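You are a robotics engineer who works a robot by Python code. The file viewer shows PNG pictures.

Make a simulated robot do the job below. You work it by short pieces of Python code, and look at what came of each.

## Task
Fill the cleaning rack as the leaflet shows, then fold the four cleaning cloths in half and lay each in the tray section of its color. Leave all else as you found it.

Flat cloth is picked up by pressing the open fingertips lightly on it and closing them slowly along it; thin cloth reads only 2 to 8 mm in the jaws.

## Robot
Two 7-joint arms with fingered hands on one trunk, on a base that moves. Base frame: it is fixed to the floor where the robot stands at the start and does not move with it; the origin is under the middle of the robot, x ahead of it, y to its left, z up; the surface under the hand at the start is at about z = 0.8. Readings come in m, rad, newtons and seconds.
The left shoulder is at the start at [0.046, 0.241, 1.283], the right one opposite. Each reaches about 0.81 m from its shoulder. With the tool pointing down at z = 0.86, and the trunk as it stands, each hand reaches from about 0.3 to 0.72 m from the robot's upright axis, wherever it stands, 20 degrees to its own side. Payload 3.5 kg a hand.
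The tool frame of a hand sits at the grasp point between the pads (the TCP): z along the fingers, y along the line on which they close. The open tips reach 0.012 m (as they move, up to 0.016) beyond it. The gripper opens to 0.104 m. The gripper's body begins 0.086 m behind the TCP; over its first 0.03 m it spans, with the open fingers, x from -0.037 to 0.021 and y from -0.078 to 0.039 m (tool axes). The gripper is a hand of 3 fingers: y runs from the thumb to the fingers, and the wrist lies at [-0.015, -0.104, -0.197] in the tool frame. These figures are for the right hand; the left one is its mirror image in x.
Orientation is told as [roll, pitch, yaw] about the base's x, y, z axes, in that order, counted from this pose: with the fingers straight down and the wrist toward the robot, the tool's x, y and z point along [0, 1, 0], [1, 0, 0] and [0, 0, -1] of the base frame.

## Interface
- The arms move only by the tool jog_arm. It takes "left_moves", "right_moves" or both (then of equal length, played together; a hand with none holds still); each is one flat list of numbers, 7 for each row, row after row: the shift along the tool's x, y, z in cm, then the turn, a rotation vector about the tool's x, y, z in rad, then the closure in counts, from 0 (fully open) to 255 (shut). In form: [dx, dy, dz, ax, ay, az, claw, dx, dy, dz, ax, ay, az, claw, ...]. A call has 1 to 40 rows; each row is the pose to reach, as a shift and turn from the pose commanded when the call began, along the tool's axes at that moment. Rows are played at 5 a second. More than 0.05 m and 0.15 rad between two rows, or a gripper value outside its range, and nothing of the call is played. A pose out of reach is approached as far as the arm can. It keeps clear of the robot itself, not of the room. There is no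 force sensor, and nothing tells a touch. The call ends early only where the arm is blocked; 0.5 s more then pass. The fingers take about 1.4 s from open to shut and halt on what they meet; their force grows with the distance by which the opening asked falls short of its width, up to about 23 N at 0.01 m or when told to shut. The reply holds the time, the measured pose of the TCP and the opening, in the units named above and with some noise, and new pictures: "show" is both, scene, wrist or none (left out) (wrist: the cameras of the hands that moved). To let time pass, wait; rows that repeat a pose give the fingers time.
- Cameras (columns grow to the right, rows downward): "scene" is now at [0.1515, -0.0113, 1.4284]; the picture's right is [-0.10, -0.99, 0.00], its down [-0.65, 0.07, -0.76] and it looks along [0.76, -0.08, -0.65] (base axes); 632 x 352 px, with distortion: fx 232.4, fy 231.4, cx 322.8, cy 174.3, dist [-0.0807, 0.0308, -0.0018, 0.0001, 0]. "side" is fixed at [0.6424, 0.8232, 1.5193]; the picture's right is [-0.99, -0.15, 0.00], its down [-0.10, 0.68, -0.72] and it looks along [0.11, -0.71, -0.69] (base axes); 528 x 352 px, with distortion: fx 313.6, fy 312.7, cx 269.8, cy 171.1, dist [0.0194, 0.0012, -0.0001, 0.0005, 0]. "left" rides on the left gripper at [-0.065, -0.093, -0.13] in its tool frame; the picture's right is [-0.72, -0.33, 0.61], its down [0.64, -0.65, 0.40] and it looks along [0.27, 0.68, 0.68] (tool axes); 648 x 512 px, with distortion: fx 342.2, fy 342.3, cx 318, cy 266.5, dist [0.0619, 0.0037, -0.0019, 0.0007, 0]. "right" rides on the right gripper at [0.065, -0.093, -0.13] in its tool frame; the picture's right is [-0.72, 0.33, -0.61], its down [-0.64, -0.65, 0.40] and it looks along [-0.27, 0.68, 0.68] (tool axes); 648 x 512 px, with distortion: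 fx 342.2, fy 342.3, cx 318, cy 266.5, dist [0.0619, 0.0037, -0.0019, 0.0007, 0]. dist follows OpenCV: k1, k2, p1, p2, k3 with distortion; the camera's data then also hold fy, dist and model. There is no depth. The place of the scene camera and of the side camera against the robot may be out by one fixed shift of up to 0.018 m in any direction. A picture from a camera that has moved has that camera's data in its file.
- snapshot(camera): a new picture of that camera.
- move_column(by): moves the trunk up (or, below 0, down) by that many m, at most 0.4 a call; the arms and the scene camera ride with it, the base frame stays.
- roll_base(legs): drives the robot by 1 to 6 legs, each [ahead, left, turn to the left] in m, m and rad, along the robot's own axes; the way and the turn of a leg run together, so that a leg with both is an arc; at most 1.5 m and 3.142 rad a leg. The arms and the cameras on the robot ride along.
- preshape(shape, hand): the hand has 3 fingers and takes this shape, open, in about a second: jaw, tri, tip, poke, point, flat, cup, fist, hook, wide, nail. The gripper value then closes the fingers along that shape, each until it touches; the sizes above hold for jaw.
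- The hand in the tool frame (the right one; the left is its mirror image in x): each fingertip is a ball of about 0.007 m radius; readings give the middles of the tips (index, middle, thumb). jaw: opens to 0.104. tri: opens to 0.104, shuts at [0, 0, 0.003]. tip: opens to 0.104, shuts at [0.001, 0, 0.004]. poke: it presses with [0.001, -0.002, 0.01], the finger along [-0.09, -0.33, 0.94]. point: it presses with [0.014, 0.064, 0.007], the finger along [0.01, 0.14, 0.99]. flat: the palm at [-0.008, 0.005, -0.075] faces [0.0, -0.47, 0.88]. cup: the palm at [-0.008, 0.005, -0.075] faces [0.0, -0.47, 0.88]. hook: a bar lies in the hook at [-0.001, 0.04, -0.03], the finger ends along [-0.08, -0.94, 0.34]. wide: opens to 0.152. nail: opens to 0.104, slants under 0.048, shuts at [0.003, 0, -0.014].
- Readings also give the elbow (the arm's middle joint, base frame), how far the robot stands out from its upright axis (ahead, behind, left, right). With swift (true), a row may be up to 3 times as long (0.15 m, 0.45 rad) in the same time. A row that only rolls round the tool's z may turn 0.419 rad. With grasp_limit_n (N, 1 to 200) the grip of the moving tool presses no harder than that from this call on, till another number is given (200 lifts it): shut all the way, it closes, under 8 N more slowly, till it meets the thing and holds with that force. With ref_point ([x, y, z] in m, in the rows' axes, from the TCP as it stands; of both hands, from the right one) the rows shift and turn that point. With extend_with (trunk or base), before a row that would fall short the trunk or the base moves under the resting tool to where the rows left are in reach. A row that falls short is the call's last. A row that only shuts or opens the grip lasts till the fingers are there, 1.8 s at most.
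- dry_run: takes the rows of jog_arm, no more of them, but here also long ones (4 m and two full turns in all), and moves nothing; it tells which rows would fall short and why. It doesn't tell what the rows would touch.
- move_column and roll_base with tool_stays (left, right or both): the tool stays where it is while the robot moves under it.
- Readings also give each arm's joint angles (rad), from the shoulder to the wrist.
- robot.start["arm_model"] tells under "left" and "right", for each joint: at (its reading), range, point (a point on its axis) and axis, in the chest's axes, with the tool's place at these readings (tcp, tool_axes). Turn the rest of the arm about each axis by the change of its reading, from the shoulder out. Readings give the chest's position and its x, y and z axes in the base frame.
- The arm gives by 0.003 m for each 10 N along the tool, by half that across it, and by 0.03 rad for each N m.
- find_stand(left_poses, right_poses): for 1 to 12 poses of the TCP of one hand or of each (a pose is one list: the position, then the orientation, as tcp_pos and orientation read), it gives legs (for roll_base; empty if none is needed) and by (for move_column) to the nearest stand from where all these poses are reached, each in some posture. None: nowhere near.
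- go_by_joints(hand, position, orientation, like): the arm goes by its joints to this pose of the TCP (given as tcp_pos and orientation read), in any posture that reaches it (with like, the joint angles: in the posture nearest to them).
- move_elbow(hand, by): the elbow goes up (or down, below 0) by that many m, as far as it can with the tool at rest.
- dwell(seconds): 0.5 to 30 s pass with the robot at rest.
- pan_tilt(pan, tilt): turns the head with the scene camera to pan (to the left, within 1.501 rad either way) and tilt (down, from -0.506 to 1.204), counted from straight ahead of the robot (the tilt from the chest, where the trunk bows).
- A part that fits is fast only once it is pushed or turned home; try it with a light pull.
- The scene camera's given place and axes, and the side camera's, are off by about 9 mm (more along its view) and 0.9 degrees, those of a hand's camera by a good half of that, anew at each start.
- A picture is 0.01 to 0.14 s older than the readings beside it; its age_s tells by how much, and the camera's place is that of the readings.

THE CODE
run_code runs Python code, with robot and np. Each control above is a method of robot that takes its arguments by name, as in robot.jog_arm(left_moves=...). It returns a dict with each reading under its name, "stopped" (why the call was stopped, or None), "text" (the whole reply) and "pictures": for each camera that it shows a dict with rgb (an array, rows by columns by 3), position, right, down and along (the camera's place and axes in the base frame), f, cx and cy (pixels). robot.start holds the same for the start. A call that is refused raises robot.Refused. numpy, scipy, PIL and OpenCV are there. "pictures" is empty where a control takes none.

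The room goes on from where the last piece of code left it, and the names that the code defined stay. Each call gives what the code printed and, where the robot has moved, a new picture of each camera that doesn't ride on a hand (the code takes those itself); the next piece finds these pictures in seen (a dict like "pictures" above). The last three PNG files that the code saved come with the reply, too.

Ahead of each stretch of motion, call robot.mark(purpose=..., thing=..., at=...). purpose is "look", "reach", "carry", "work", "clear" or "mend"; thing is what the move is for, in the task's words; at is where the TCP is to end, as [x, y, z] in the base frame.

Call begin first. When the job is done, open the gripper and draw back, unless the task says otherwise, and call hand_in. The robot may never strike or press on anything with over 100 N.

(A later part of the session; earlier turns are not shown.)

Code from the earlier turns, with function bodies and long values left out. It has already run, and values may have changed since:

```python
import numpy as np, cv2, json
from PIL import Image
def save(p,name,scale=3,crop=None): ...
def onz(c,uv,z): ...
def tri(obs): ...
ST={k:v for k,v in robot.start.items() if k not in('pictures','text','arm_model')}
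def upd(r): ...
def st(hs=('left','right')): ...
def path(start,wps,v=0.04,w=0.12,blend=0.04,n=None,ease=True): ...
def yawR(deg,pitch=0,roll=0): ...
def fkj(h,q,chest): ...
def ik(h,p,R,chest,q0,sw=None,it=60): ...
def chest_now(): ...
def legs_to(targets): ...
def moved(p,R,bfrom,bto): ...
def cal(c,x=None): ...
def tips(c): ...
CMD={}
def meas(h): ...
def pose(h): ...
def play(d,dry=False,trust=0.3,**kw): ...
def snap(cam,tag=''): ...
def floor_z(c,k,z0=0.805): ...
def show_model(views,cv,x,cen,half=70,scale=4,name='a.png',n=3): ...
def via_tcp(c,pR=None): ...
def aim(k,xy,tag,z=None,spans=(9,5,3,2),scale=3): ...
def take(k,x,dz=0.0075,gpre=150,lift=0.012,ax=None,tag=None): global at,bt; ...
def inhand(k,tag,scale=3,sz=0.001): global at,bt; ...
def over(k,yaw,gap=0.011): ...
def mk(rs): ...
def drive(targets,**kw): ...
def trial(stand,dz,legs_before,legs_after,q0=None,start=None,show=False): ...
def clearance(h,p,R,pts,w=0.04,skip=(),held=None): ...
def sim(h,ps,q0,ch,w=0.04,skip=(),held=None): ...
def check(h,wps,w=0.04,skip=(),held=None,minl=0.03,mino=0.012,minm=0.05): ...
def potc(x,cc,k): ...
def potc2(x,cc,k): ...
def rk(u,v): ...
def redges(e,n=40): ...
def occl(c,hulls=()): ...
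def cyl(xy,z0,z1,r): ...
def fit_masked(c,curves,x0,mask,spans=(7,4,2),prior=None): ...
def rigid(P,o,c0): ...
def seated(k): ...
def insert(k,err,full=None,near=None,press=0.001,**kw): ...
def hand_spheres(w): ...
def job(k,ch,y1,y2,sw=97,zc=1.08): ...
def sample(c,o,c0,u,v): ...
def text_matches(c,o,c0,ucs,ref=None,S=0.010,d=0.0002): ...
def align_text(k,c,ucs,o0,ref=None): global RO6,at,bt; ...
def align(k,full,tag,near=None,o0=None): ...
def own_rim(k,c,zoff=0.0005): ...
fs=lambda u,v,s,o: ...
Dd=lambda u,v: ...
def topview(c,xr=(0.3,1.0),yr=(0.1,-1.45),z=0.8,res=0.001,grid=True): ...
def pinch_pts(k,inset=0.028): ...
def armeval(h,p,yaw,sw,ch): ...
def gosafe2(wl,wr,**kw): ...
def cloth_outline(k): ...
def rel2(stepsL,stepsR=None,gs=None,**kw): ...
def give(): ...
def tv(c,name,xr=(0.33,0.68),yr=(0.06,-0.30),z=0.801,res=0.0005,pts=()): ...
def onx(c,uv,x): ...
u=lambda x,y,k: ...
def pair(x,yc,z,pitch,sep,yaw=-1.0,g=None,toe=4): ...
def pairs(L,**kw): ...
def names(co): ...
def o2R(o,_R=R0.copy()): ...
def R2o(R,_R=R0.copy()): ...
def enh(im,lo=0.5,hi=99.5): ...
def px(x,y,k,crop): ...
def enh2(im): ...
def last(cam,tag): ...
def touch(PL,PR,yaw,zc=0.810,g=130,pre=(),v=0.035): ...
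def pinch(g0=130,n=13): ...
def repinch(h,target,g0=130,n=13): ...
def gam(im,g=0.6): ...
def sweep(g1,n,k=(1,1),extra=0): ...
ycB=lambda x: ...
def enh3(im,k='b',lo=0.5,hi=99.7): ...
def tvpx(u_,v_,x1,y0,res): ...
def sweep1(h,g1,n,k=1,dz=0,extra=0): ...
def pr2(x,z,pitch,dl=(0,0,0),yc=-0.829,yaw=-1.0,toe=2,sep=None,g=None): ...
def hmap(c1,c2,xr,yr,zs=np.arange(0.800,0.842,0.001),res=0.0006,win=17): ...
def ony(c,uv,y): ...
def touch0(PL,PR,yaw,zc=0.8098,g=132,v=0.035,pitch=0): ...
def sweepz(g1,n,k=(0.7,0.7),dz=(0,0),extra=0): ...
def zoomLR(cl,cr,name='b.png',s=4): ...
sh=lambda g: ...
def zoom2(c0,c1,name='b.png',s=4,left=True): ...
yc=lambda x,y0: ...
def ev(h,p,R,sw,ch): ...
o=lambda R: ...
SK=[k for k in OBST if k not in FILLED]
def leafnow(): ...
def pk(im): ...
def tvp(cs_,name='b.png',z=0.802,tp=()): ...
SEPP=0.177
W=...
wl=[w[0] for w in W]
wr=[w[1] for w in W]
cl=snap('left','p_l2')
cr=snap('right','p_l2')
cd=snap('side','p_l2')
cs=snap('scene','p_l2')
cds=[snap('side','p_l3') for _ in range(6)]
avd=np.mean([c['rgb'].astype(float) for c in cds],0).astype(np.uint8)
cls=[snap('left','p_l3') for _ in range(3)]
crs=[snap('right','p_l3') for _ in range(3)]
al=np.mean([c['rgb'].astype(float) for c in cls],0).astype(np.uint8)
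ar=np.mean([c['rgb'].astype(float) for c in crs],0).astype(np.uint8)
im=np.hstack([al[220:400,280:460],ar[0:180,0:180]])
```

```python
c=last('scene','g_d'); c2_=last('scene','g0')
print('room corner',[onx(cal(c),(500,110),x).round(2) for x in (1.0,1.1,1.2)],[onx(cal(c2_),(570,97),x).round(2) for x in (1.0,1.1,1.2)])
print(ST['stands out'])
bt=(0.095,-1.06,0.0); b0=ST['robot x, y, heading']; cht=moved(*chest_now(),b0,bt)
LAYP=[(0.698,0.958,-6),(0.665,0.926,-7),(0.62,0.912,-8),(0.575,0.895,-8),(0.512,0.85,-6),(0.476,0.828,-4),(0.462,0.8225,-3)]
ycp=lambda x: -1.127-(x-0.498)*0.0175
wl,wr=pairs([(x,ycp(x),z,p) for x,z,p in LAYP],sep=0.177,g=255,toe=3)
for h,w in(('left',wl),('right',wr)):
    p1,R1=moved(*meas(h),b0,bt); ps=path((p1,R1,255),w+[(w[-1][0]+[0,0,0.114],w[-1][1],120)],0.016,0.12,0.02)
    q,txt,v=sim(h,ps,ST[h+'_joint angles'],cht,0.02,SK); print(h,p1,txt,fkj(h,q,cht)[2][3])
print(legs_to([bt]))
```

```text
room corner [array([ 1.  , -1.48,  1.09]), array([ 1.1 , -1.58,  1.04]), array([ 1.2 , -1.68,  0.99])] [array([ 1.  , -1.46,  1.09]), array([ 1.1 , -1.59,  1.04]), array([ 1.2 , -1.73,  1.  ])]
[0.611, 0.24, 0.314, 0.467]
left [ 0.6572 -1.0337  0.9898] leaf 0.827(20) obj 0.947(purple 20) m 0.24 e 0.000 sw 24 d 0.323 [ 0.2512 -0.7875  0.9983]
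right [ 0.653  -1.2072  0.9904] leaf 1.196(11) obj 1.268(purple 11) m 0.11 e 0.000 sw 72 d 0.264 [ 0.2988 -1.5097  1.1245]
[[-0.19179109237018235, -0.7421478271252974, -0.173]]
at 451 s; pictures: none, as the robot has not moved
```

```python
save(cd,'a.png',3,crop=(330,0,528,200))
print('wall foot',[onz(cal(cd),uv,0.0).round(3) for uv in ((440,114),(500,118),(526,120))])
for bt in [(0.095,-1.06,0.0),(0.08,-1.02,0.0),(0.08,-0.99,-0.05),(0.08,-0.97,-0.12)]:
  cht=moved(*chest_now(),b0,bt); print(bt)
  for h,w,sws in(('left',wl,(None,)),('right',wr,(None,45,30))):
    for sw in sws:
        q0=np.array(ST[h+'_joint angles']); 
        if sw is not None: q0,e,pts=ik(h,*meas(h),chest_now(),q0,sw=sw,it=200)
        z0=fkj(h,q0,chest_now())[2][3][2]
        p1,R1=moved(*meas(h),b0,bt); ps=path((p1,R1,255),w+[(w[-1][0]+[0,0,0.114],w[-1][1],120)],0.016,0.12,0.02)
        q,txt,v=sim(h,ps,q0,cht,0.02,SK); print('  ',h,sw,'elbow z0 %.3f'%z0,p1.round(3),txt[40:],fkj(h,q0,cht)[2][3].round(2),fkj(h,q,cht)[2][3].round(2))
```

```text
wall foot [array([-0.418, -1.571,  0.   ]), array([-0.876, -1.571,  0.   ]), array([-1.065, -1.567,  0.   ])]
(0.095, -1.06, 0.0)
   left None elbow z0 1.075 [ 0.657 -1.034  0.99 ] 24 e 0.000 sw 24 d 0.323 [ 0.37 -0.81  1.08] [ 0.25 -0.79  1.  ]
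   right None elbow z0 1.173 [ 0.653 -1.207  0.99 ] 11 e 0.000 sw 72 d 0.264 [ 0.38 -1.46  1.17] [ 0.3  -1.51  1.12]
   right 45 elbow z0 1.083 [ 0.653 -1.207  0.99 ] 11 e 0.000 sw 44 d 0.264 [ 0.35 -1.41  1.08] [ 0.22 -1.47  1.04]
   right 30 elbow z0 1.051 [ 0.653 -1.207  0.99 ] 11 e 0.000 sw 27 d 0.264 [ 0.33 -1.37  1.05] [ 0.18 -1.42  1.  ]
(0.08, -1.02, 0.0)
   left None elbow z0 1.075 [ 0.642 -0.994  0.99 ] 25 e 0.000 sw 23 d 0.357 [ 0.35 -0.77  1.08] [ 0.25 -0.78  1.  ]
   right None elbow z0 1.173 [ 0.638 -1.167  0.99 ] 13 e 0.000 sw 79 d 0.269 [ 0.36 -1.42  1.17] [ 0.26 -1.5   1.15]
   right 45 elbow z0 1.083 [ 0.638 -1.167  0.99 ] 13 e 0.000 sw 52 d 0.269 [ 0.33 -1.37  1.08] [ 0.19 -1.46  1.06]
   right 30 elbow z0 1.051 [ 0.638 -1.167  0.99 ] 13 e 0.000 sw 34 d 0.269 [ 0.31 -1.33  1.05] [ 0.16 -1.41  1.01]
(0.08, -0.99, -0.05)
   left None elbow z0 1.075 [ 0.643 -0.992  0.99 ] 23 e 0.000 sw 23 d 0.369 [ 0.36 -0.76  1.08] [ 0.27 -0.78  1.01]
   right None elbow z0 1.173 [ 0.63  -1.165  0.99 ] 16 e 0.000 sw 81 d 0.277 [ 0.34 -1.4   1.17] [ 0.23 -1.49  1.16]
   right 45 elbow z0 1.083 [ 0.63  -1.165  0.99 ] 16 e 0.000 sw 55 d 0.277 [ 0.31 -1.35  1.08] [ 0.17 -1.44  1.07]
   right 30 elbow z0 1.051 [ 0.63  -1.165  0.99 ] 16 e 0.000 sw 38 d 0.277 [ 0.3  -1.31  1.05] [ 0.14 -1.39  1.02]
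(0.08, -0.97, -0.12)
   left None elbow z0 1.075 [ 0.641 -1.011  0.99 ] 20 e 0.000 sw 22 d 0.371 [ 0.38 -0.76  1.08] [ 0.28 -0.77  1.01]
   right None elbow z0 1.173 [ 0.616 -1.183  0.99 ] 22 e 0.000 sw 81 d 0.292 [ 0.31 -1.4   1.17] [ 0.2  -1.47  1.16]
   right 45 elbow z0 1.083 [ 0.616 -1.183  0.99 ] 22 e 0.000 sw 55 d 0.292 [ 0.29 -1.35  1.08] [ 0.15 -1.43  1.07]
   right 30 elbow z0 1.051 [ 0.616 -1.183  0.99 ] 22 e 0.000 sw 39 d 0.292 [ 0.28 -1.31  1.05] [ 0.13 -1.38  1.02]
at 451 s; pictures: a.png
```

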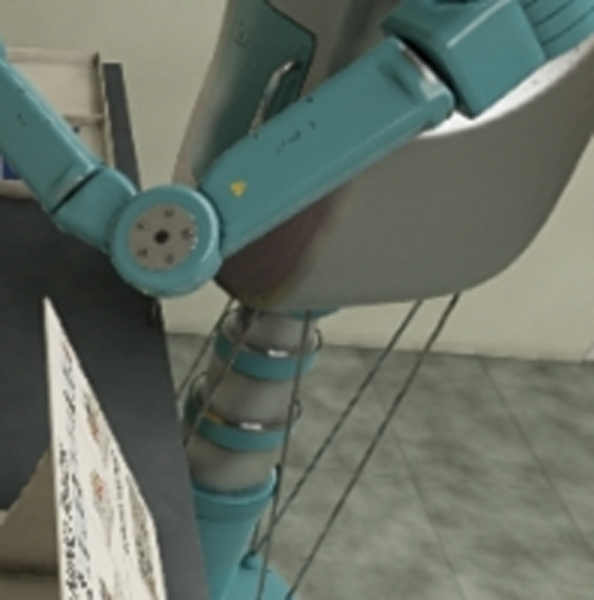

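```python
robot.mark(purpose='carry',thing='pink cloth',at=[0.63,-1.0,0.99])
r=upd(robot.move_elbow(hand='right',by=-0.12)); print(r['stopped']); give(); print(ST['right_elbow'],ST['stands out'])
cl=snap('left','p_l4'); cr=snap('right','p_l4')
m=lambda c:((c['rgb'][...,0].astype(int)-c['rgb'][...,1])>25)
iou=[(m(a)&m(b)).sum()/(m(a)|m(b)).sum() for a,b in((cl,last('left','p_l2')),(cr,last('right','p_l2')))]; print(iou)
if min(iou)>0.85 and ST['stands out'][3]<0.43:
    r=drive([(0.07,-1.025,0.0)]); print(r['stopped']); st()
    cl=snap('left','p_d'); cr=snap('right','p_d'); cd=snap('side','p_d'); cs=snap('scene','p_d')
    Image.fromarray(np.hstack([cl['rgb'],cr['rgb']])).save('a.png')
    Image.fromarray(tv(cs,None,xr=(0.35,0.85),yr=(-0.9,-1.35),z=0.812,res=0.0005,pts=[(0.498,-1.127),(0.46,-1.002),(0.46,-1.252),(0.59,-1.004),(0.59,-1.254)])).save('b.png')
```

```text
None
left cmd [ 0.7705 -0.1811  0.9899] meas [ 0.7712 -0.1824  0.9898] give mm [ 0.7 -1.3 -0.1] ori [-0.004, -0.085, 0.104] w 0.0035 [[-0.0092, 0.0058, 0.0021], [0.011, 0.0083, 0.0031], [-0.0001, 0.0012, -0.0001]]
right cmd [ 0.7974 -0.355   0.9901] meas [ 0.7967 -0.3541  0.9906] give mm [-0.7  0.9  0.5] ori [0.001, -0.085, 0.215] w 0.0009 [[0.0055, 0.0071, 0.0044], [-0.0099, 0.0068, 0.003], [-0.0018, -0.0019, 0.0007]]
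[0.5119, -0.5825, 1.0585] [0.612, 0.24, 0.314, 0.393]
[np.float64(0.9880954177165533), np.float64(0.9834328862842331)]
None
left [0.6367, -1.0178, 0.99] [-0.004, -0.084, -0.066] w 0.0035 elb [0.3456, -0.7993, 1.0738] q [0.846, 0.091, -0.794, 1.576, 0.127, -1.504, 0.74]
right [0.6332, -1.1927, 0.991] [-0.002, -0.082, 0.042] w 0.0009 elb [0.3164, -1.3676, 1.0572] q [0.719, 0.328, -0.593, 1.777, 0.241, -1.499, 0.595]
base [0.0726, -1.0485, 0.005] chest [0.101, -1.0456, 1.2793] [0.9971, 0.0026, -0.0766] t 456.6
at 457 s; pictures: scene, side, a.png, b.png
```

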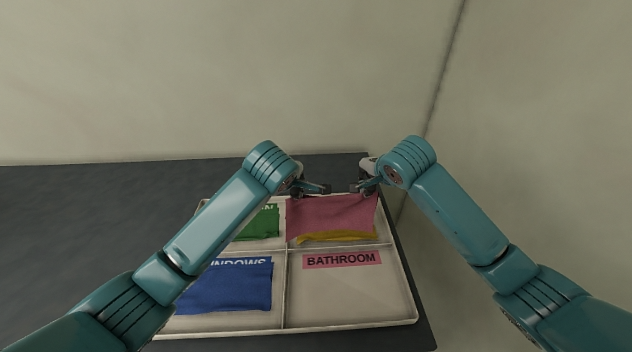

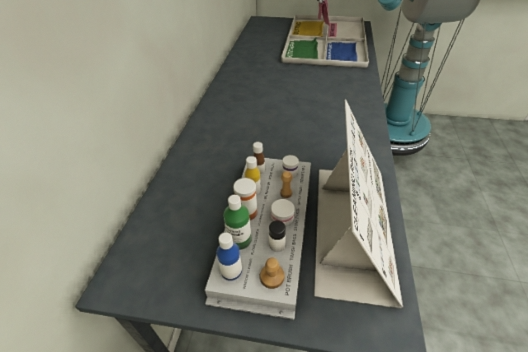

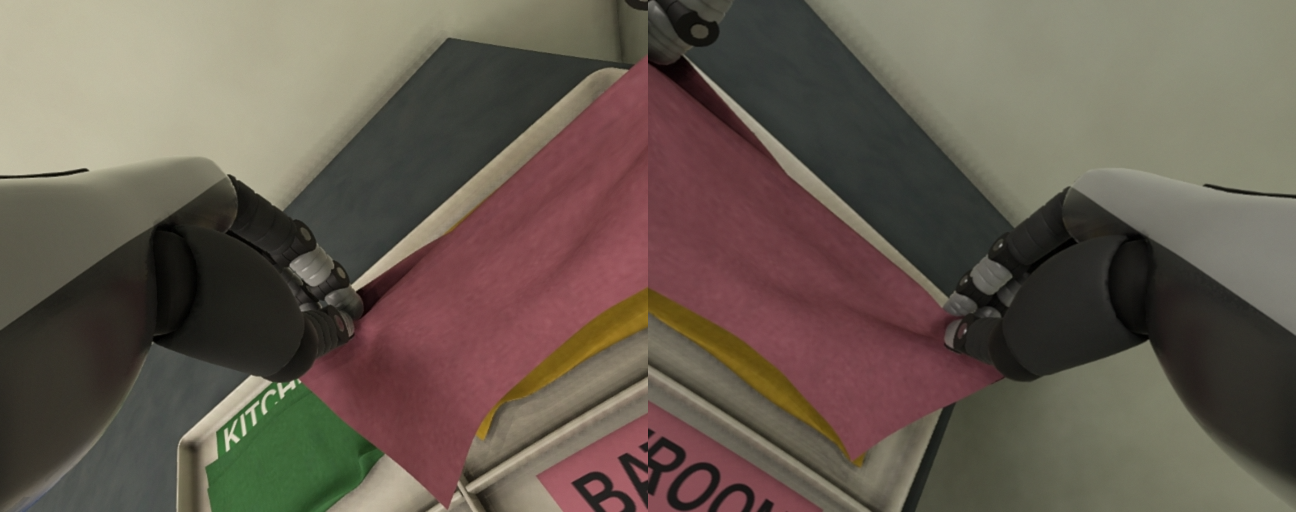

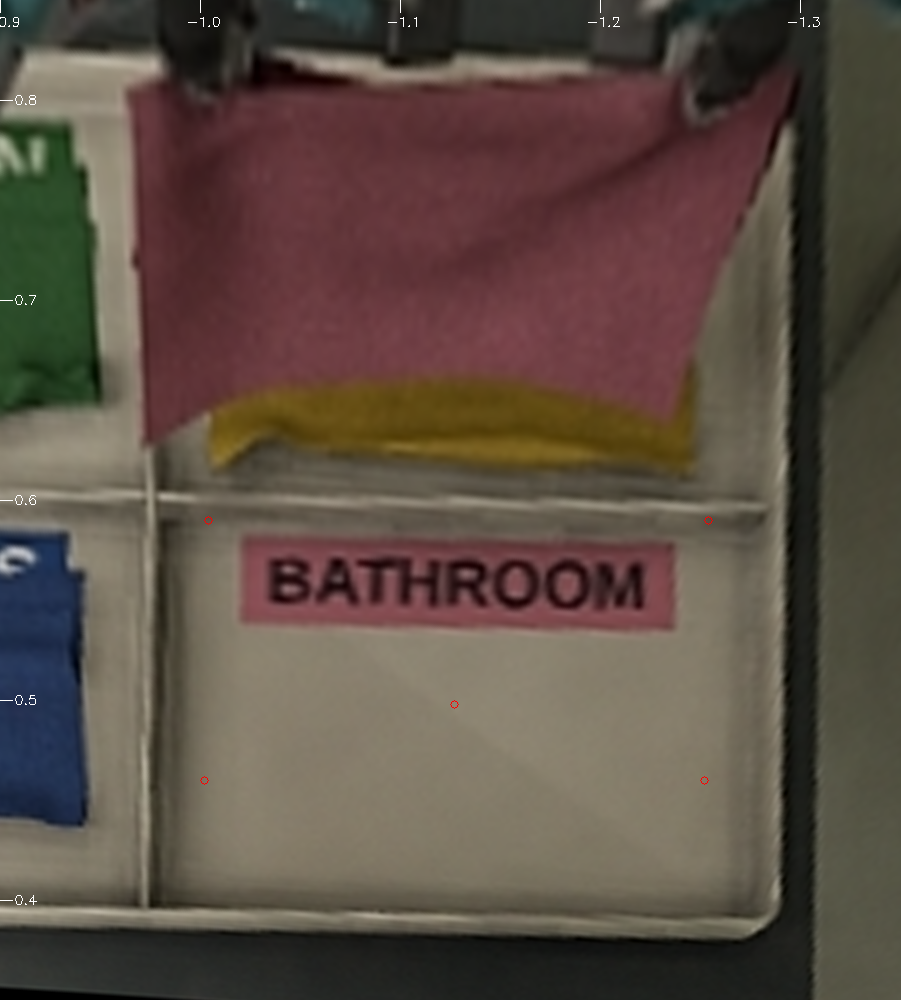

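```python
LAYP=[(0.682,0.972,-6),(0.688,0.952,-6),(0.662,0.926,-7),(0.62,0.912,-7),(0.575,0.895,-6),(0.512,0.85,-4),(0.476,0.828,-3),(0.460,0.8225,-2)]
wl,wr=pairs([(x,ycp(x),z,p) for x,z,p in LAYP],sep=0.177,g=255,toe=3)
for h,w in(('left',wl),('right',wr)):
    ps=path((*pose(h),255),w+[(w[-1][0]+[0,0,0.114],w[-1][1],120)],0.016,0.12,0.02)
    q,txt,v=sim(h,ps,ST[h+'_joint angles'],chest_now(),0.02,SK); print(h,txt[40:],fkj(h,q,chest_now())[2][3])
robot.mark(purpose='carry',thing='pink cloth',at=[0.461,-1.038,0.823])
gosafe2(wl,wr,v=0.016,blend=0.02); give(); st()
cl=snap('left','p_lay'); cr=snap('right','p_lay'); cd=snap('side','p_lay'); cs=snap('scene','p_lay')
Image.fromarray(np.hstack([cl['rgb'],cr['rgb']])).save('a.png')
def tvn(cs_,name='b.png',z=0.807):
    Image.fromarray(np.hstack([tv(c,None,xr=(0.38,0.66),yr=(-0.96,-1.29),z=z,res=0.00052) for c in cs_])).save(name)
tvn((cl,cr,cs))
```

```text
left 25 e 0.000 sw 25 d 0.346 [ 0.2478 -0.7881  1.0033]
right 15 e 0.000 sw 36 d 0.275 [ 0.1794 -1.4257  1.0153]
left cmd [ 0.4614 -1.0379  0.8223] meas [ 0.461  -1.0379  0.8217] give mm [-0.4 -0.  -0.6] ori [-0.002, -0.039, -0.07] w 0.0035 [[-0.0092, 0.0058, 0.0021], [0.011, 0.0083, 0.0031], [-0.0001, 0.0012, -0.0001]]
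right cmd [ 0.4586 -1.2145  0.8224] meas [ 0.459  -1.2137  0.8222] give mm [ 0.4  0.8 -0.2] ori [0.006, -0.04, 0.04] w 0.0009 [[0.0054, 0.0067, 0.0042], [-0.0099, 0.0068, 0.003], [-0.0018, -0.0019, 0.0007]]
left [0.461, -1.0379, 0.8217] [-0.002, -0.039, -0.07] w 0.0035 elb [0.2143, -0.7741, 0.9925] q [0.339, 0.197, -1.045, 1.798, -0.248, -1.379, 1.019]
right [0.459, -1.2137, 0.8222] [0.006, -0.04, 0.04] w 0.0009 elb [0.1416, -1.4215, 1.0047] q [0.056, 0.513, -0.644, 2.049, -0.077, -1.187, 0.798]
base [0.0726, -1.0489, 0.003] chest [0.1012, -1.0472, 1.2788] [0.9971, 0.0026, -0.0762] t 462.4
at 462 s; pictures: scene, side, a.png, b.png
```

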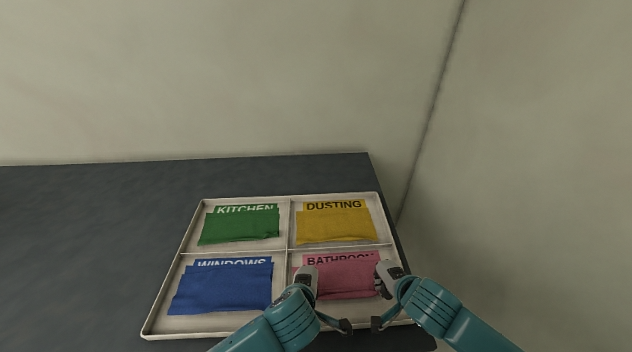

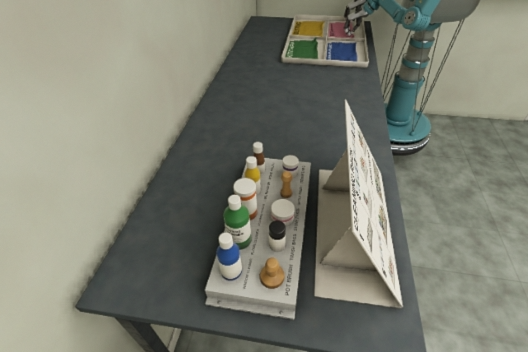

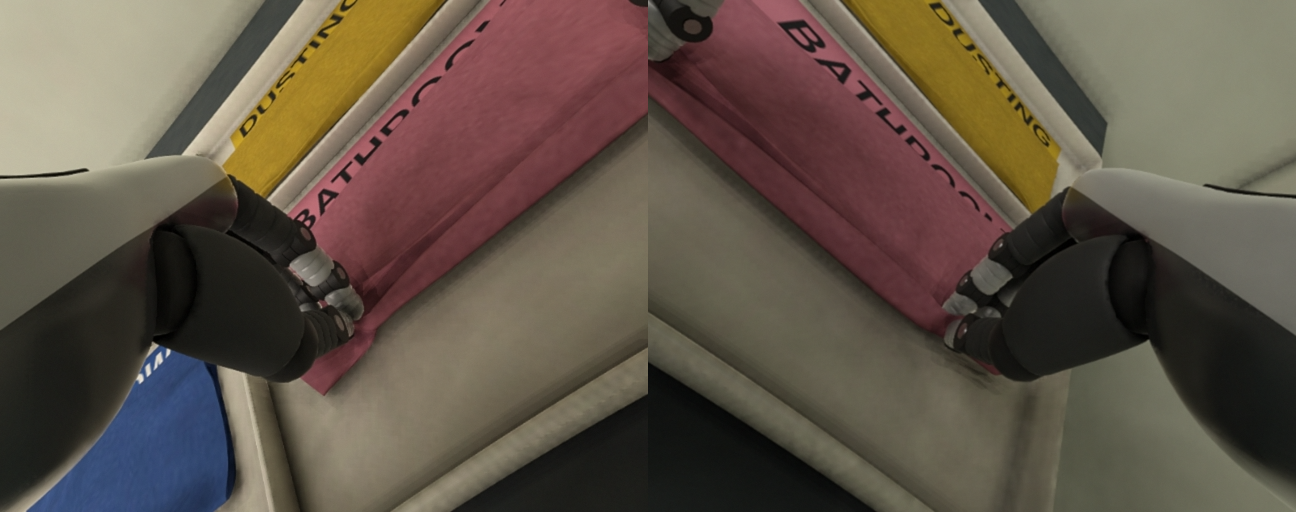

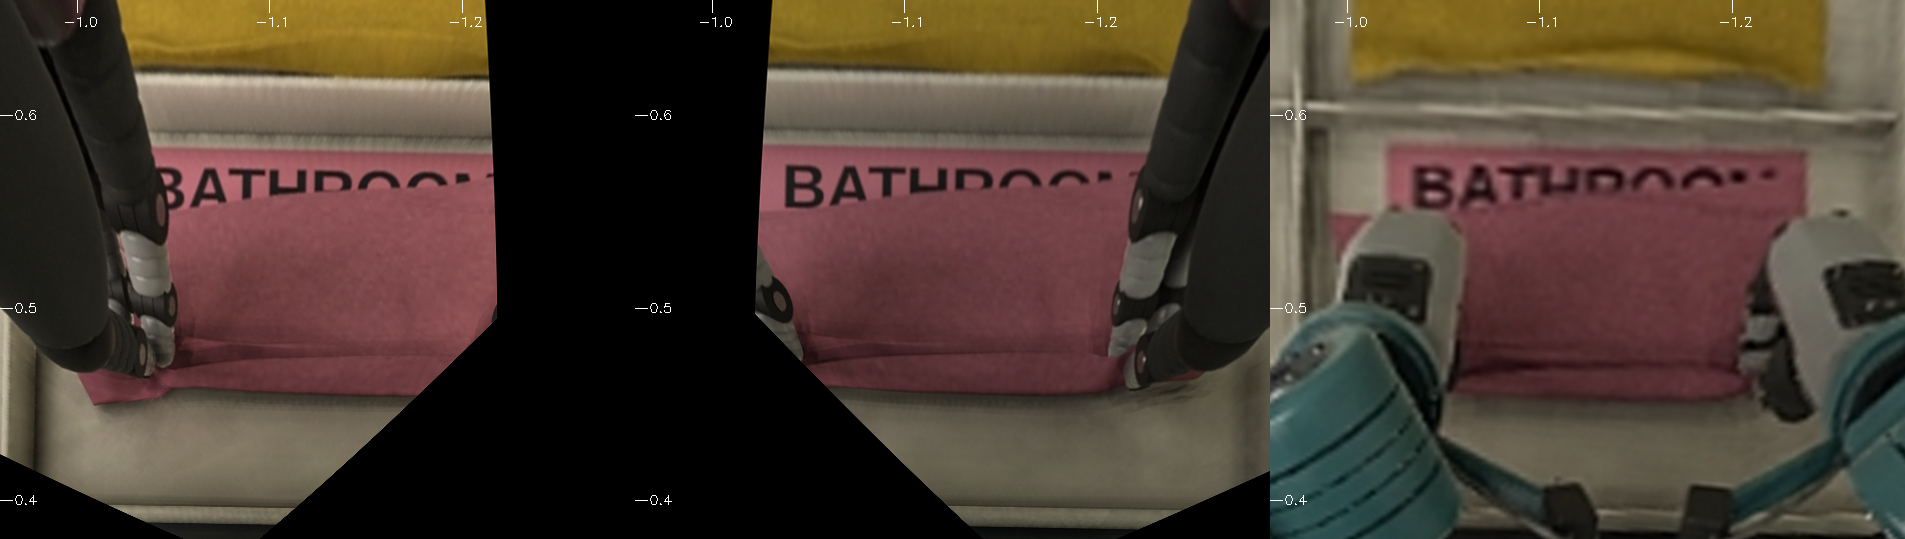

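```python
def avgsnap(cam,tag,n=5):
    cs_=[snap(cam,tag) for _ in range(n)]; c=dict(cs_[-1]); c['rgb']=np.mean([x['rgb'].astype(float) for x in cs_],0).round().astype(np.uint8); return c
def pk2(im,lo=3,hi=99.5):
    g=im[...,0].astype(float); m=((im[...,0].astype(int)-im[...,1])>25)&(im[...,2]>im[...,1]-5); l,h=np.percentile(g[m],[lo,hi]); g=np.clip((g-l)/(h-l)*200+30,0,255).astype(np.uint8); o=np.dstack([g,g,g]); o[~m]=im[~m]; return o
al,ar,as_=[avgsnap(c,'p_lay2') for c in ('left','right','scene')]
ims=[pk2(tv(c,None,xr=(0.43,0.60),yr=(-0.97,-1.28),z=0.807,res=0.00033)) for c in (al,ar,as_)]
Image.fromarray(np.vstack([np.hstack(ims[:2]),np.hstack([ims[2],0*ims[2]])])).save('b.png')
```

```text
at 462 s; pictures: b.png
```

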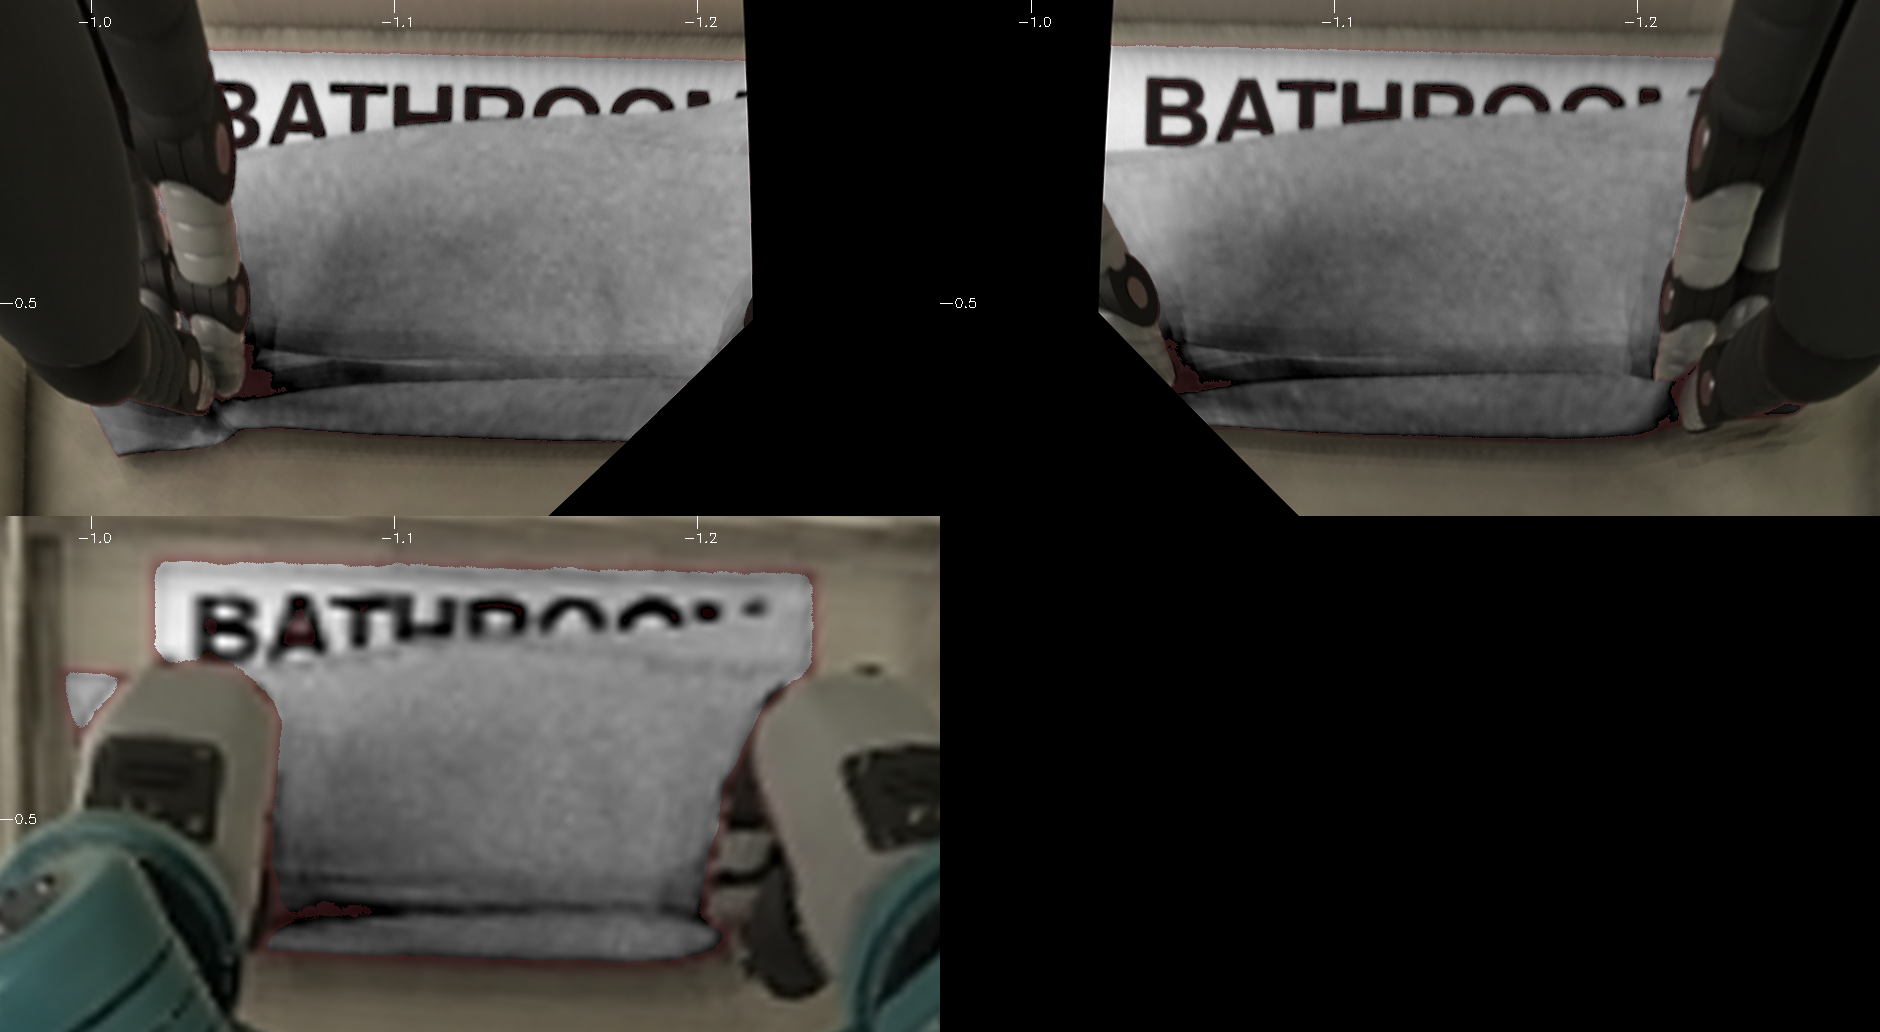

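```python
robot.mark(purpose='clear',thing='pink cloth',at=[0.453,-1.038,0.936])
gs=[255,250,236,220,204,198,198,195,180,160,140,120,120]
xs=[-0.004,-0.008,-0.009,-0.009,-0.009,-0.009,-0.009,-0.009,-0.008,-0.006,-0.003,0,0.002]
zs=[0,-0.001,-0.001,-0.001,-0.001,-0.001,0.005,0.015,0.03,0.05,0.075,0.1,0.112]
rel2([[x,0,z] for x,z in zip(xs,zs)],gs=gs); give(); print(ST['right_elbow'])
al,ar,as_=[avgsnap(c,'p_rel') for c in ('left','right','scene')]
Image.fromarray(np.hstack([al['rgb'],ar['rgb']])).save('a.png')
ims=[pk2(tv(c,None,xr=(0.41,0.60),yr=(-0.97,-1.28),z=0.807,res=0.00033)) for c in (al,ar,as_)]
Image.fromarray(np.vstack([np.hstack(ims[:2]),np.hstack([ims[2],0*ims[2]])])).save('b.png')
```

```text
left cmd [ 0.4634 -1.0379  0.9343] meas [ 0.4648 -1.038   0.9346] give mm [ 1.4 -0.1  0.3] ori [-0.002, -0.039, -0.072] w 0.0548 [[-0.0064, 0.0347, 0.0041], [0.0115, 0.0345, 0.0042], [0.0012, -0.0362, 0.0034]]
right cmd [ 0.4606 -1.2145  0.9344] meas [ 0.463  -1.2126  0.9344] give mm [ 2.4  1.9 -0. ] ori [0.006, -0.038, 0.04] w 0.0532 [[0.006, 0.0329, 0.0038], [-0.0106, 0.0352, 0.0043], [0.0001, -0.0366, 0.0035]]
[0.1831, -1.4245, 1.0108]
at 467 s; pictures: scene, side, a.png, b.png
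```

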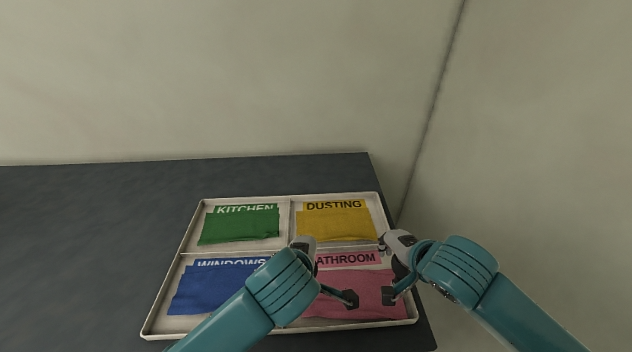

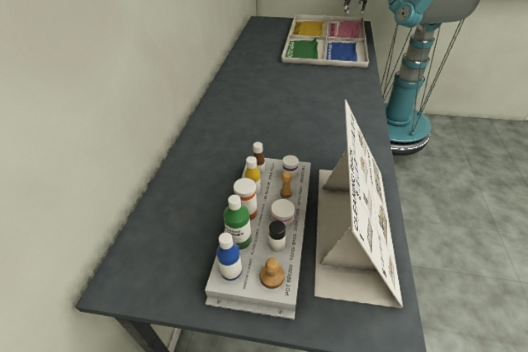

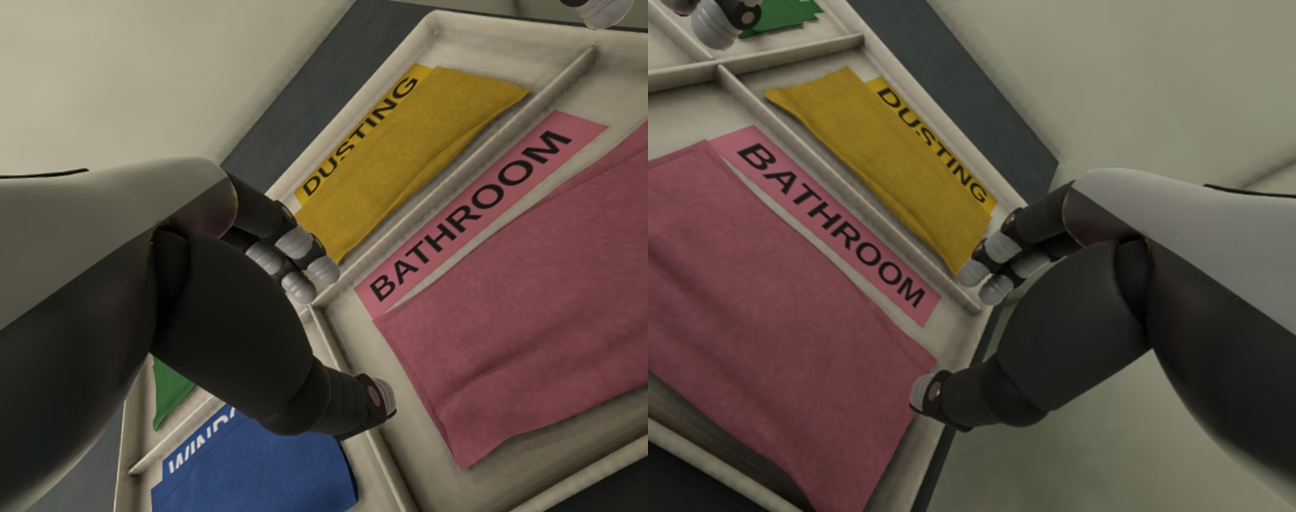

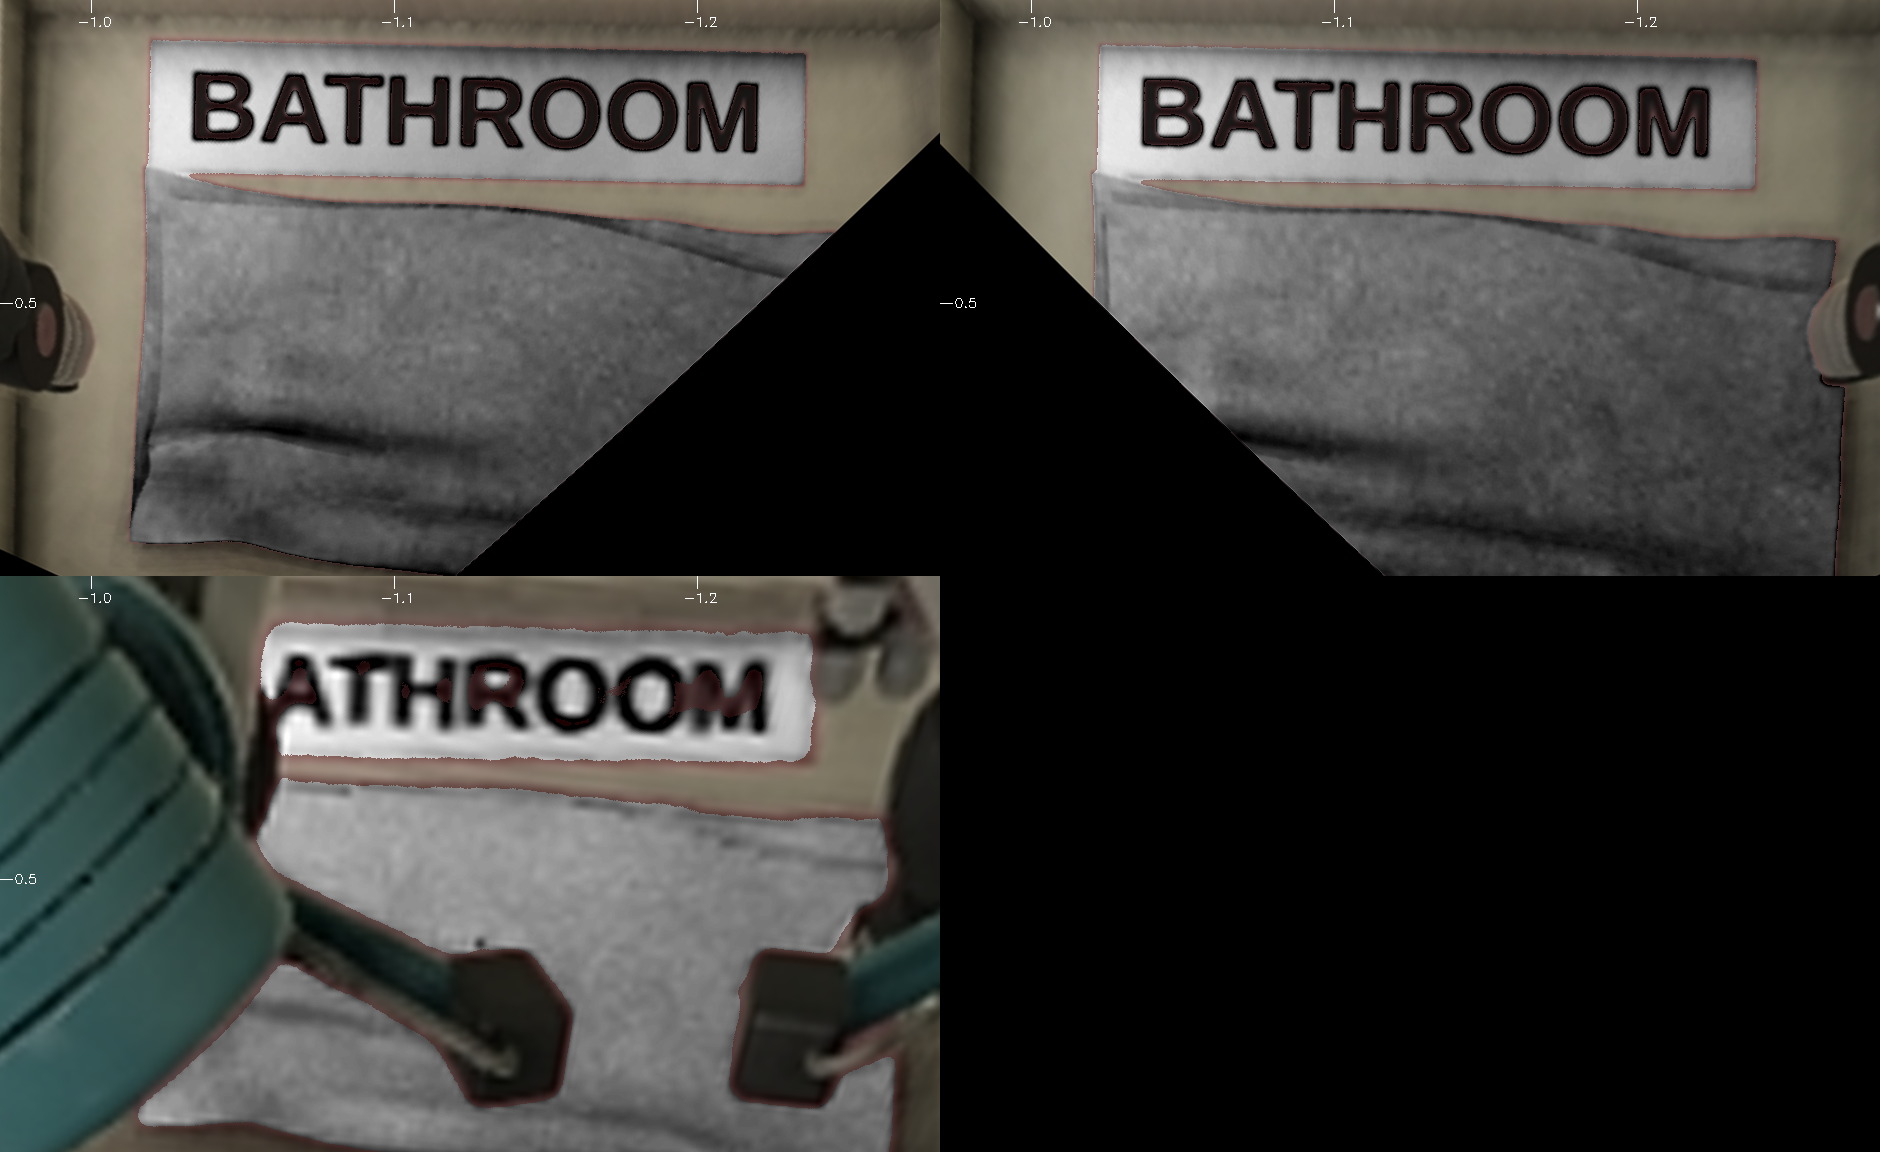

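```python
ad=avgsnap('side','p_rel',8)
save(gam(as_['rgb']),'a.png',9,crop=(280,235,440,345))
save(gam(ad['rgb']),'c.png',16,crop=(318,10,378,50))
im=np.hstack([gam(al['rgb'][212:512,348:648]),gam(ar['rgb'][212:512,0:300])]); save(im,'b.png',3)
```

```text
at 467 s; pictures: a.png, c.png, b.png
```

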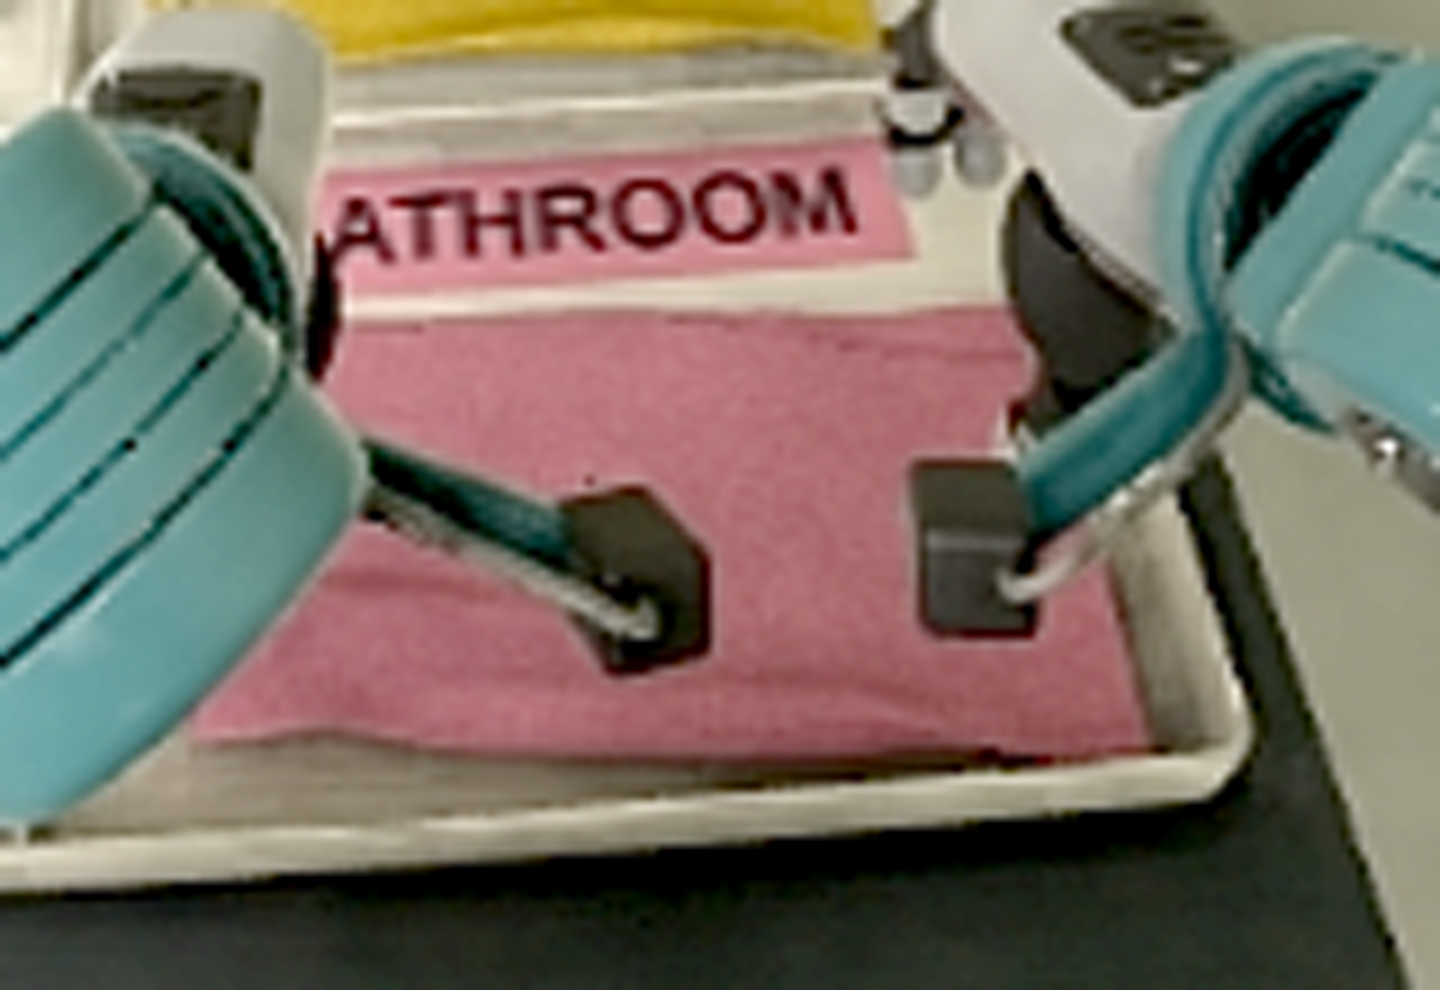

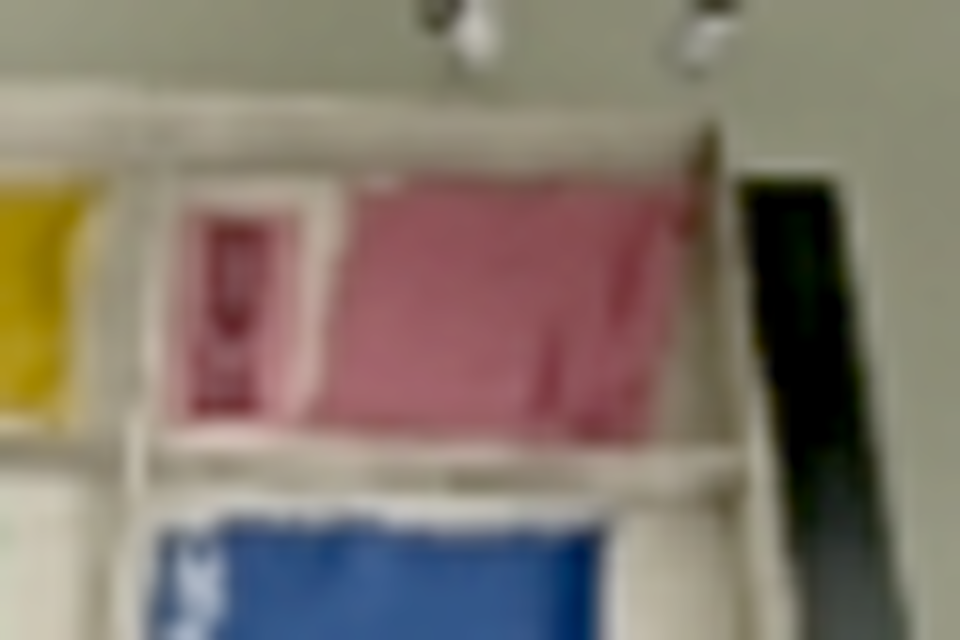

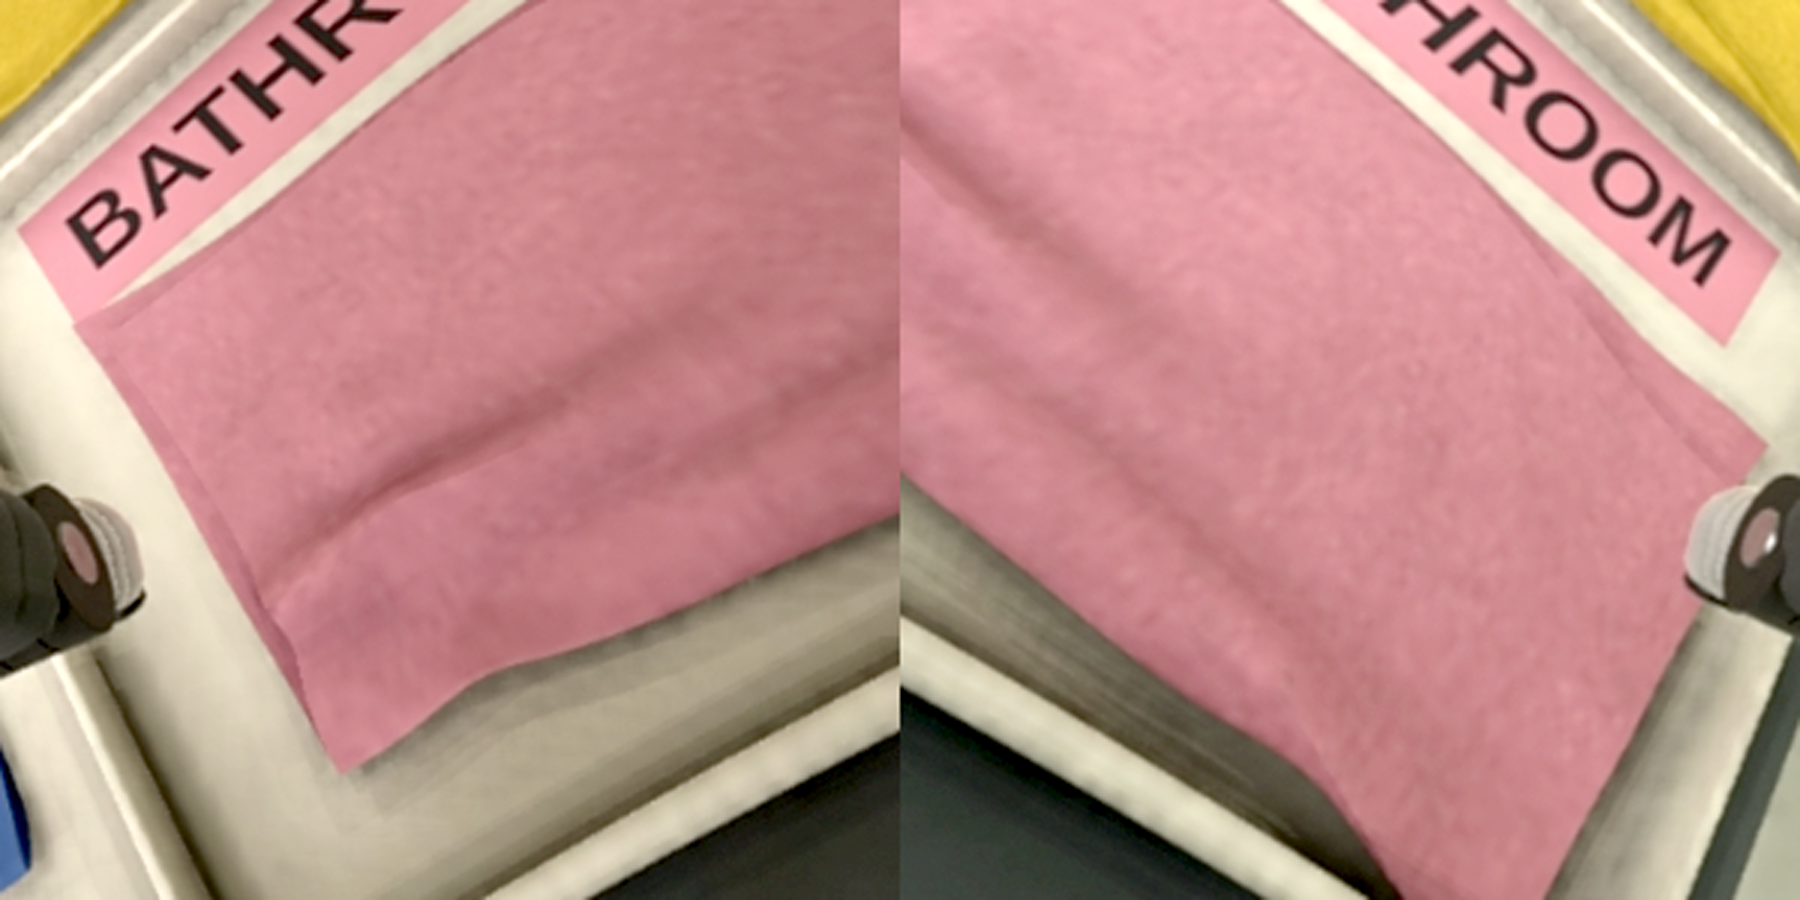

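```python
robot.mark(purpose='mend',thing='pink cloth',at=[0.515,-1.043,0.816])
A_L,A_R=np.array([0.497,-1.055]),np.array([0.470,-1.230]); B_L,B_R=np.array([0.515,-1.044]),np.array([0.508,-1.221])
G=176
RaL,RaR=yawR(-10.5,0),yawR(-4.5,0); RbL,RbR=yawR(-4,0),yawR(2,0)
gosafe2([(np.r_[A_L,0.87],RaL,G),(np.r_[A_L,0.831],RaL,G)],[(np.r_[A_R,0.87],RaR,G),(np.r_[A_R,0.831],RaR,G)],v=0.035,blend=0.025)
d={}
for h,P_,R_ in(('left',A_L,RaL),('right',A_R,RaR)):
    pm,Rm=meas(h); CMD[h]=(0.5*(pose(h)[0]+pm),pose(h)[1]); d[h]=[(np.r_[P_,z],R_,G) for z in(0.823,0.818,0.8155)]
play(d,trust=0); give(); print(ST['right_elbow'])
cl=snap('left','p_pr'); cr=snap('right','p_pr'); cs=snap('scene','p_pr')
Image.fromarray(np.hstack([cl['rgb'],cr['rgb']])).save('a.png')
```

```text
left cmd [ 0.497  -1.055   0.8155] meas [ 0.4964 -1.0531  0.8174] give mm [-0.6  1.9  1.9] ori [-0.002, -0.003, -0.185] w 0.0313 [[-0.0054, 0.0209, 0.0042], [0.0109, 0.0219, 0.0029], [-0.0002, -0.019, 0.0026]]
right cmd [ 0.47   -1.23    0.8155] meas [ 0.4706 -1.2308  0.8193] give mm [ 0.6 -0.8  3.8] ori [-0.001, -0.008, -0.08] w 0.0313 [[0.0061, 0.0223, 0.0042], [-0.0112, 0.0235, 0.0036], [-0.0002, -0.0242, 0.0031]]
[0.1488, -1.4116, 1.0007]
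at 470 s; pictures: scene, side, a.png
```

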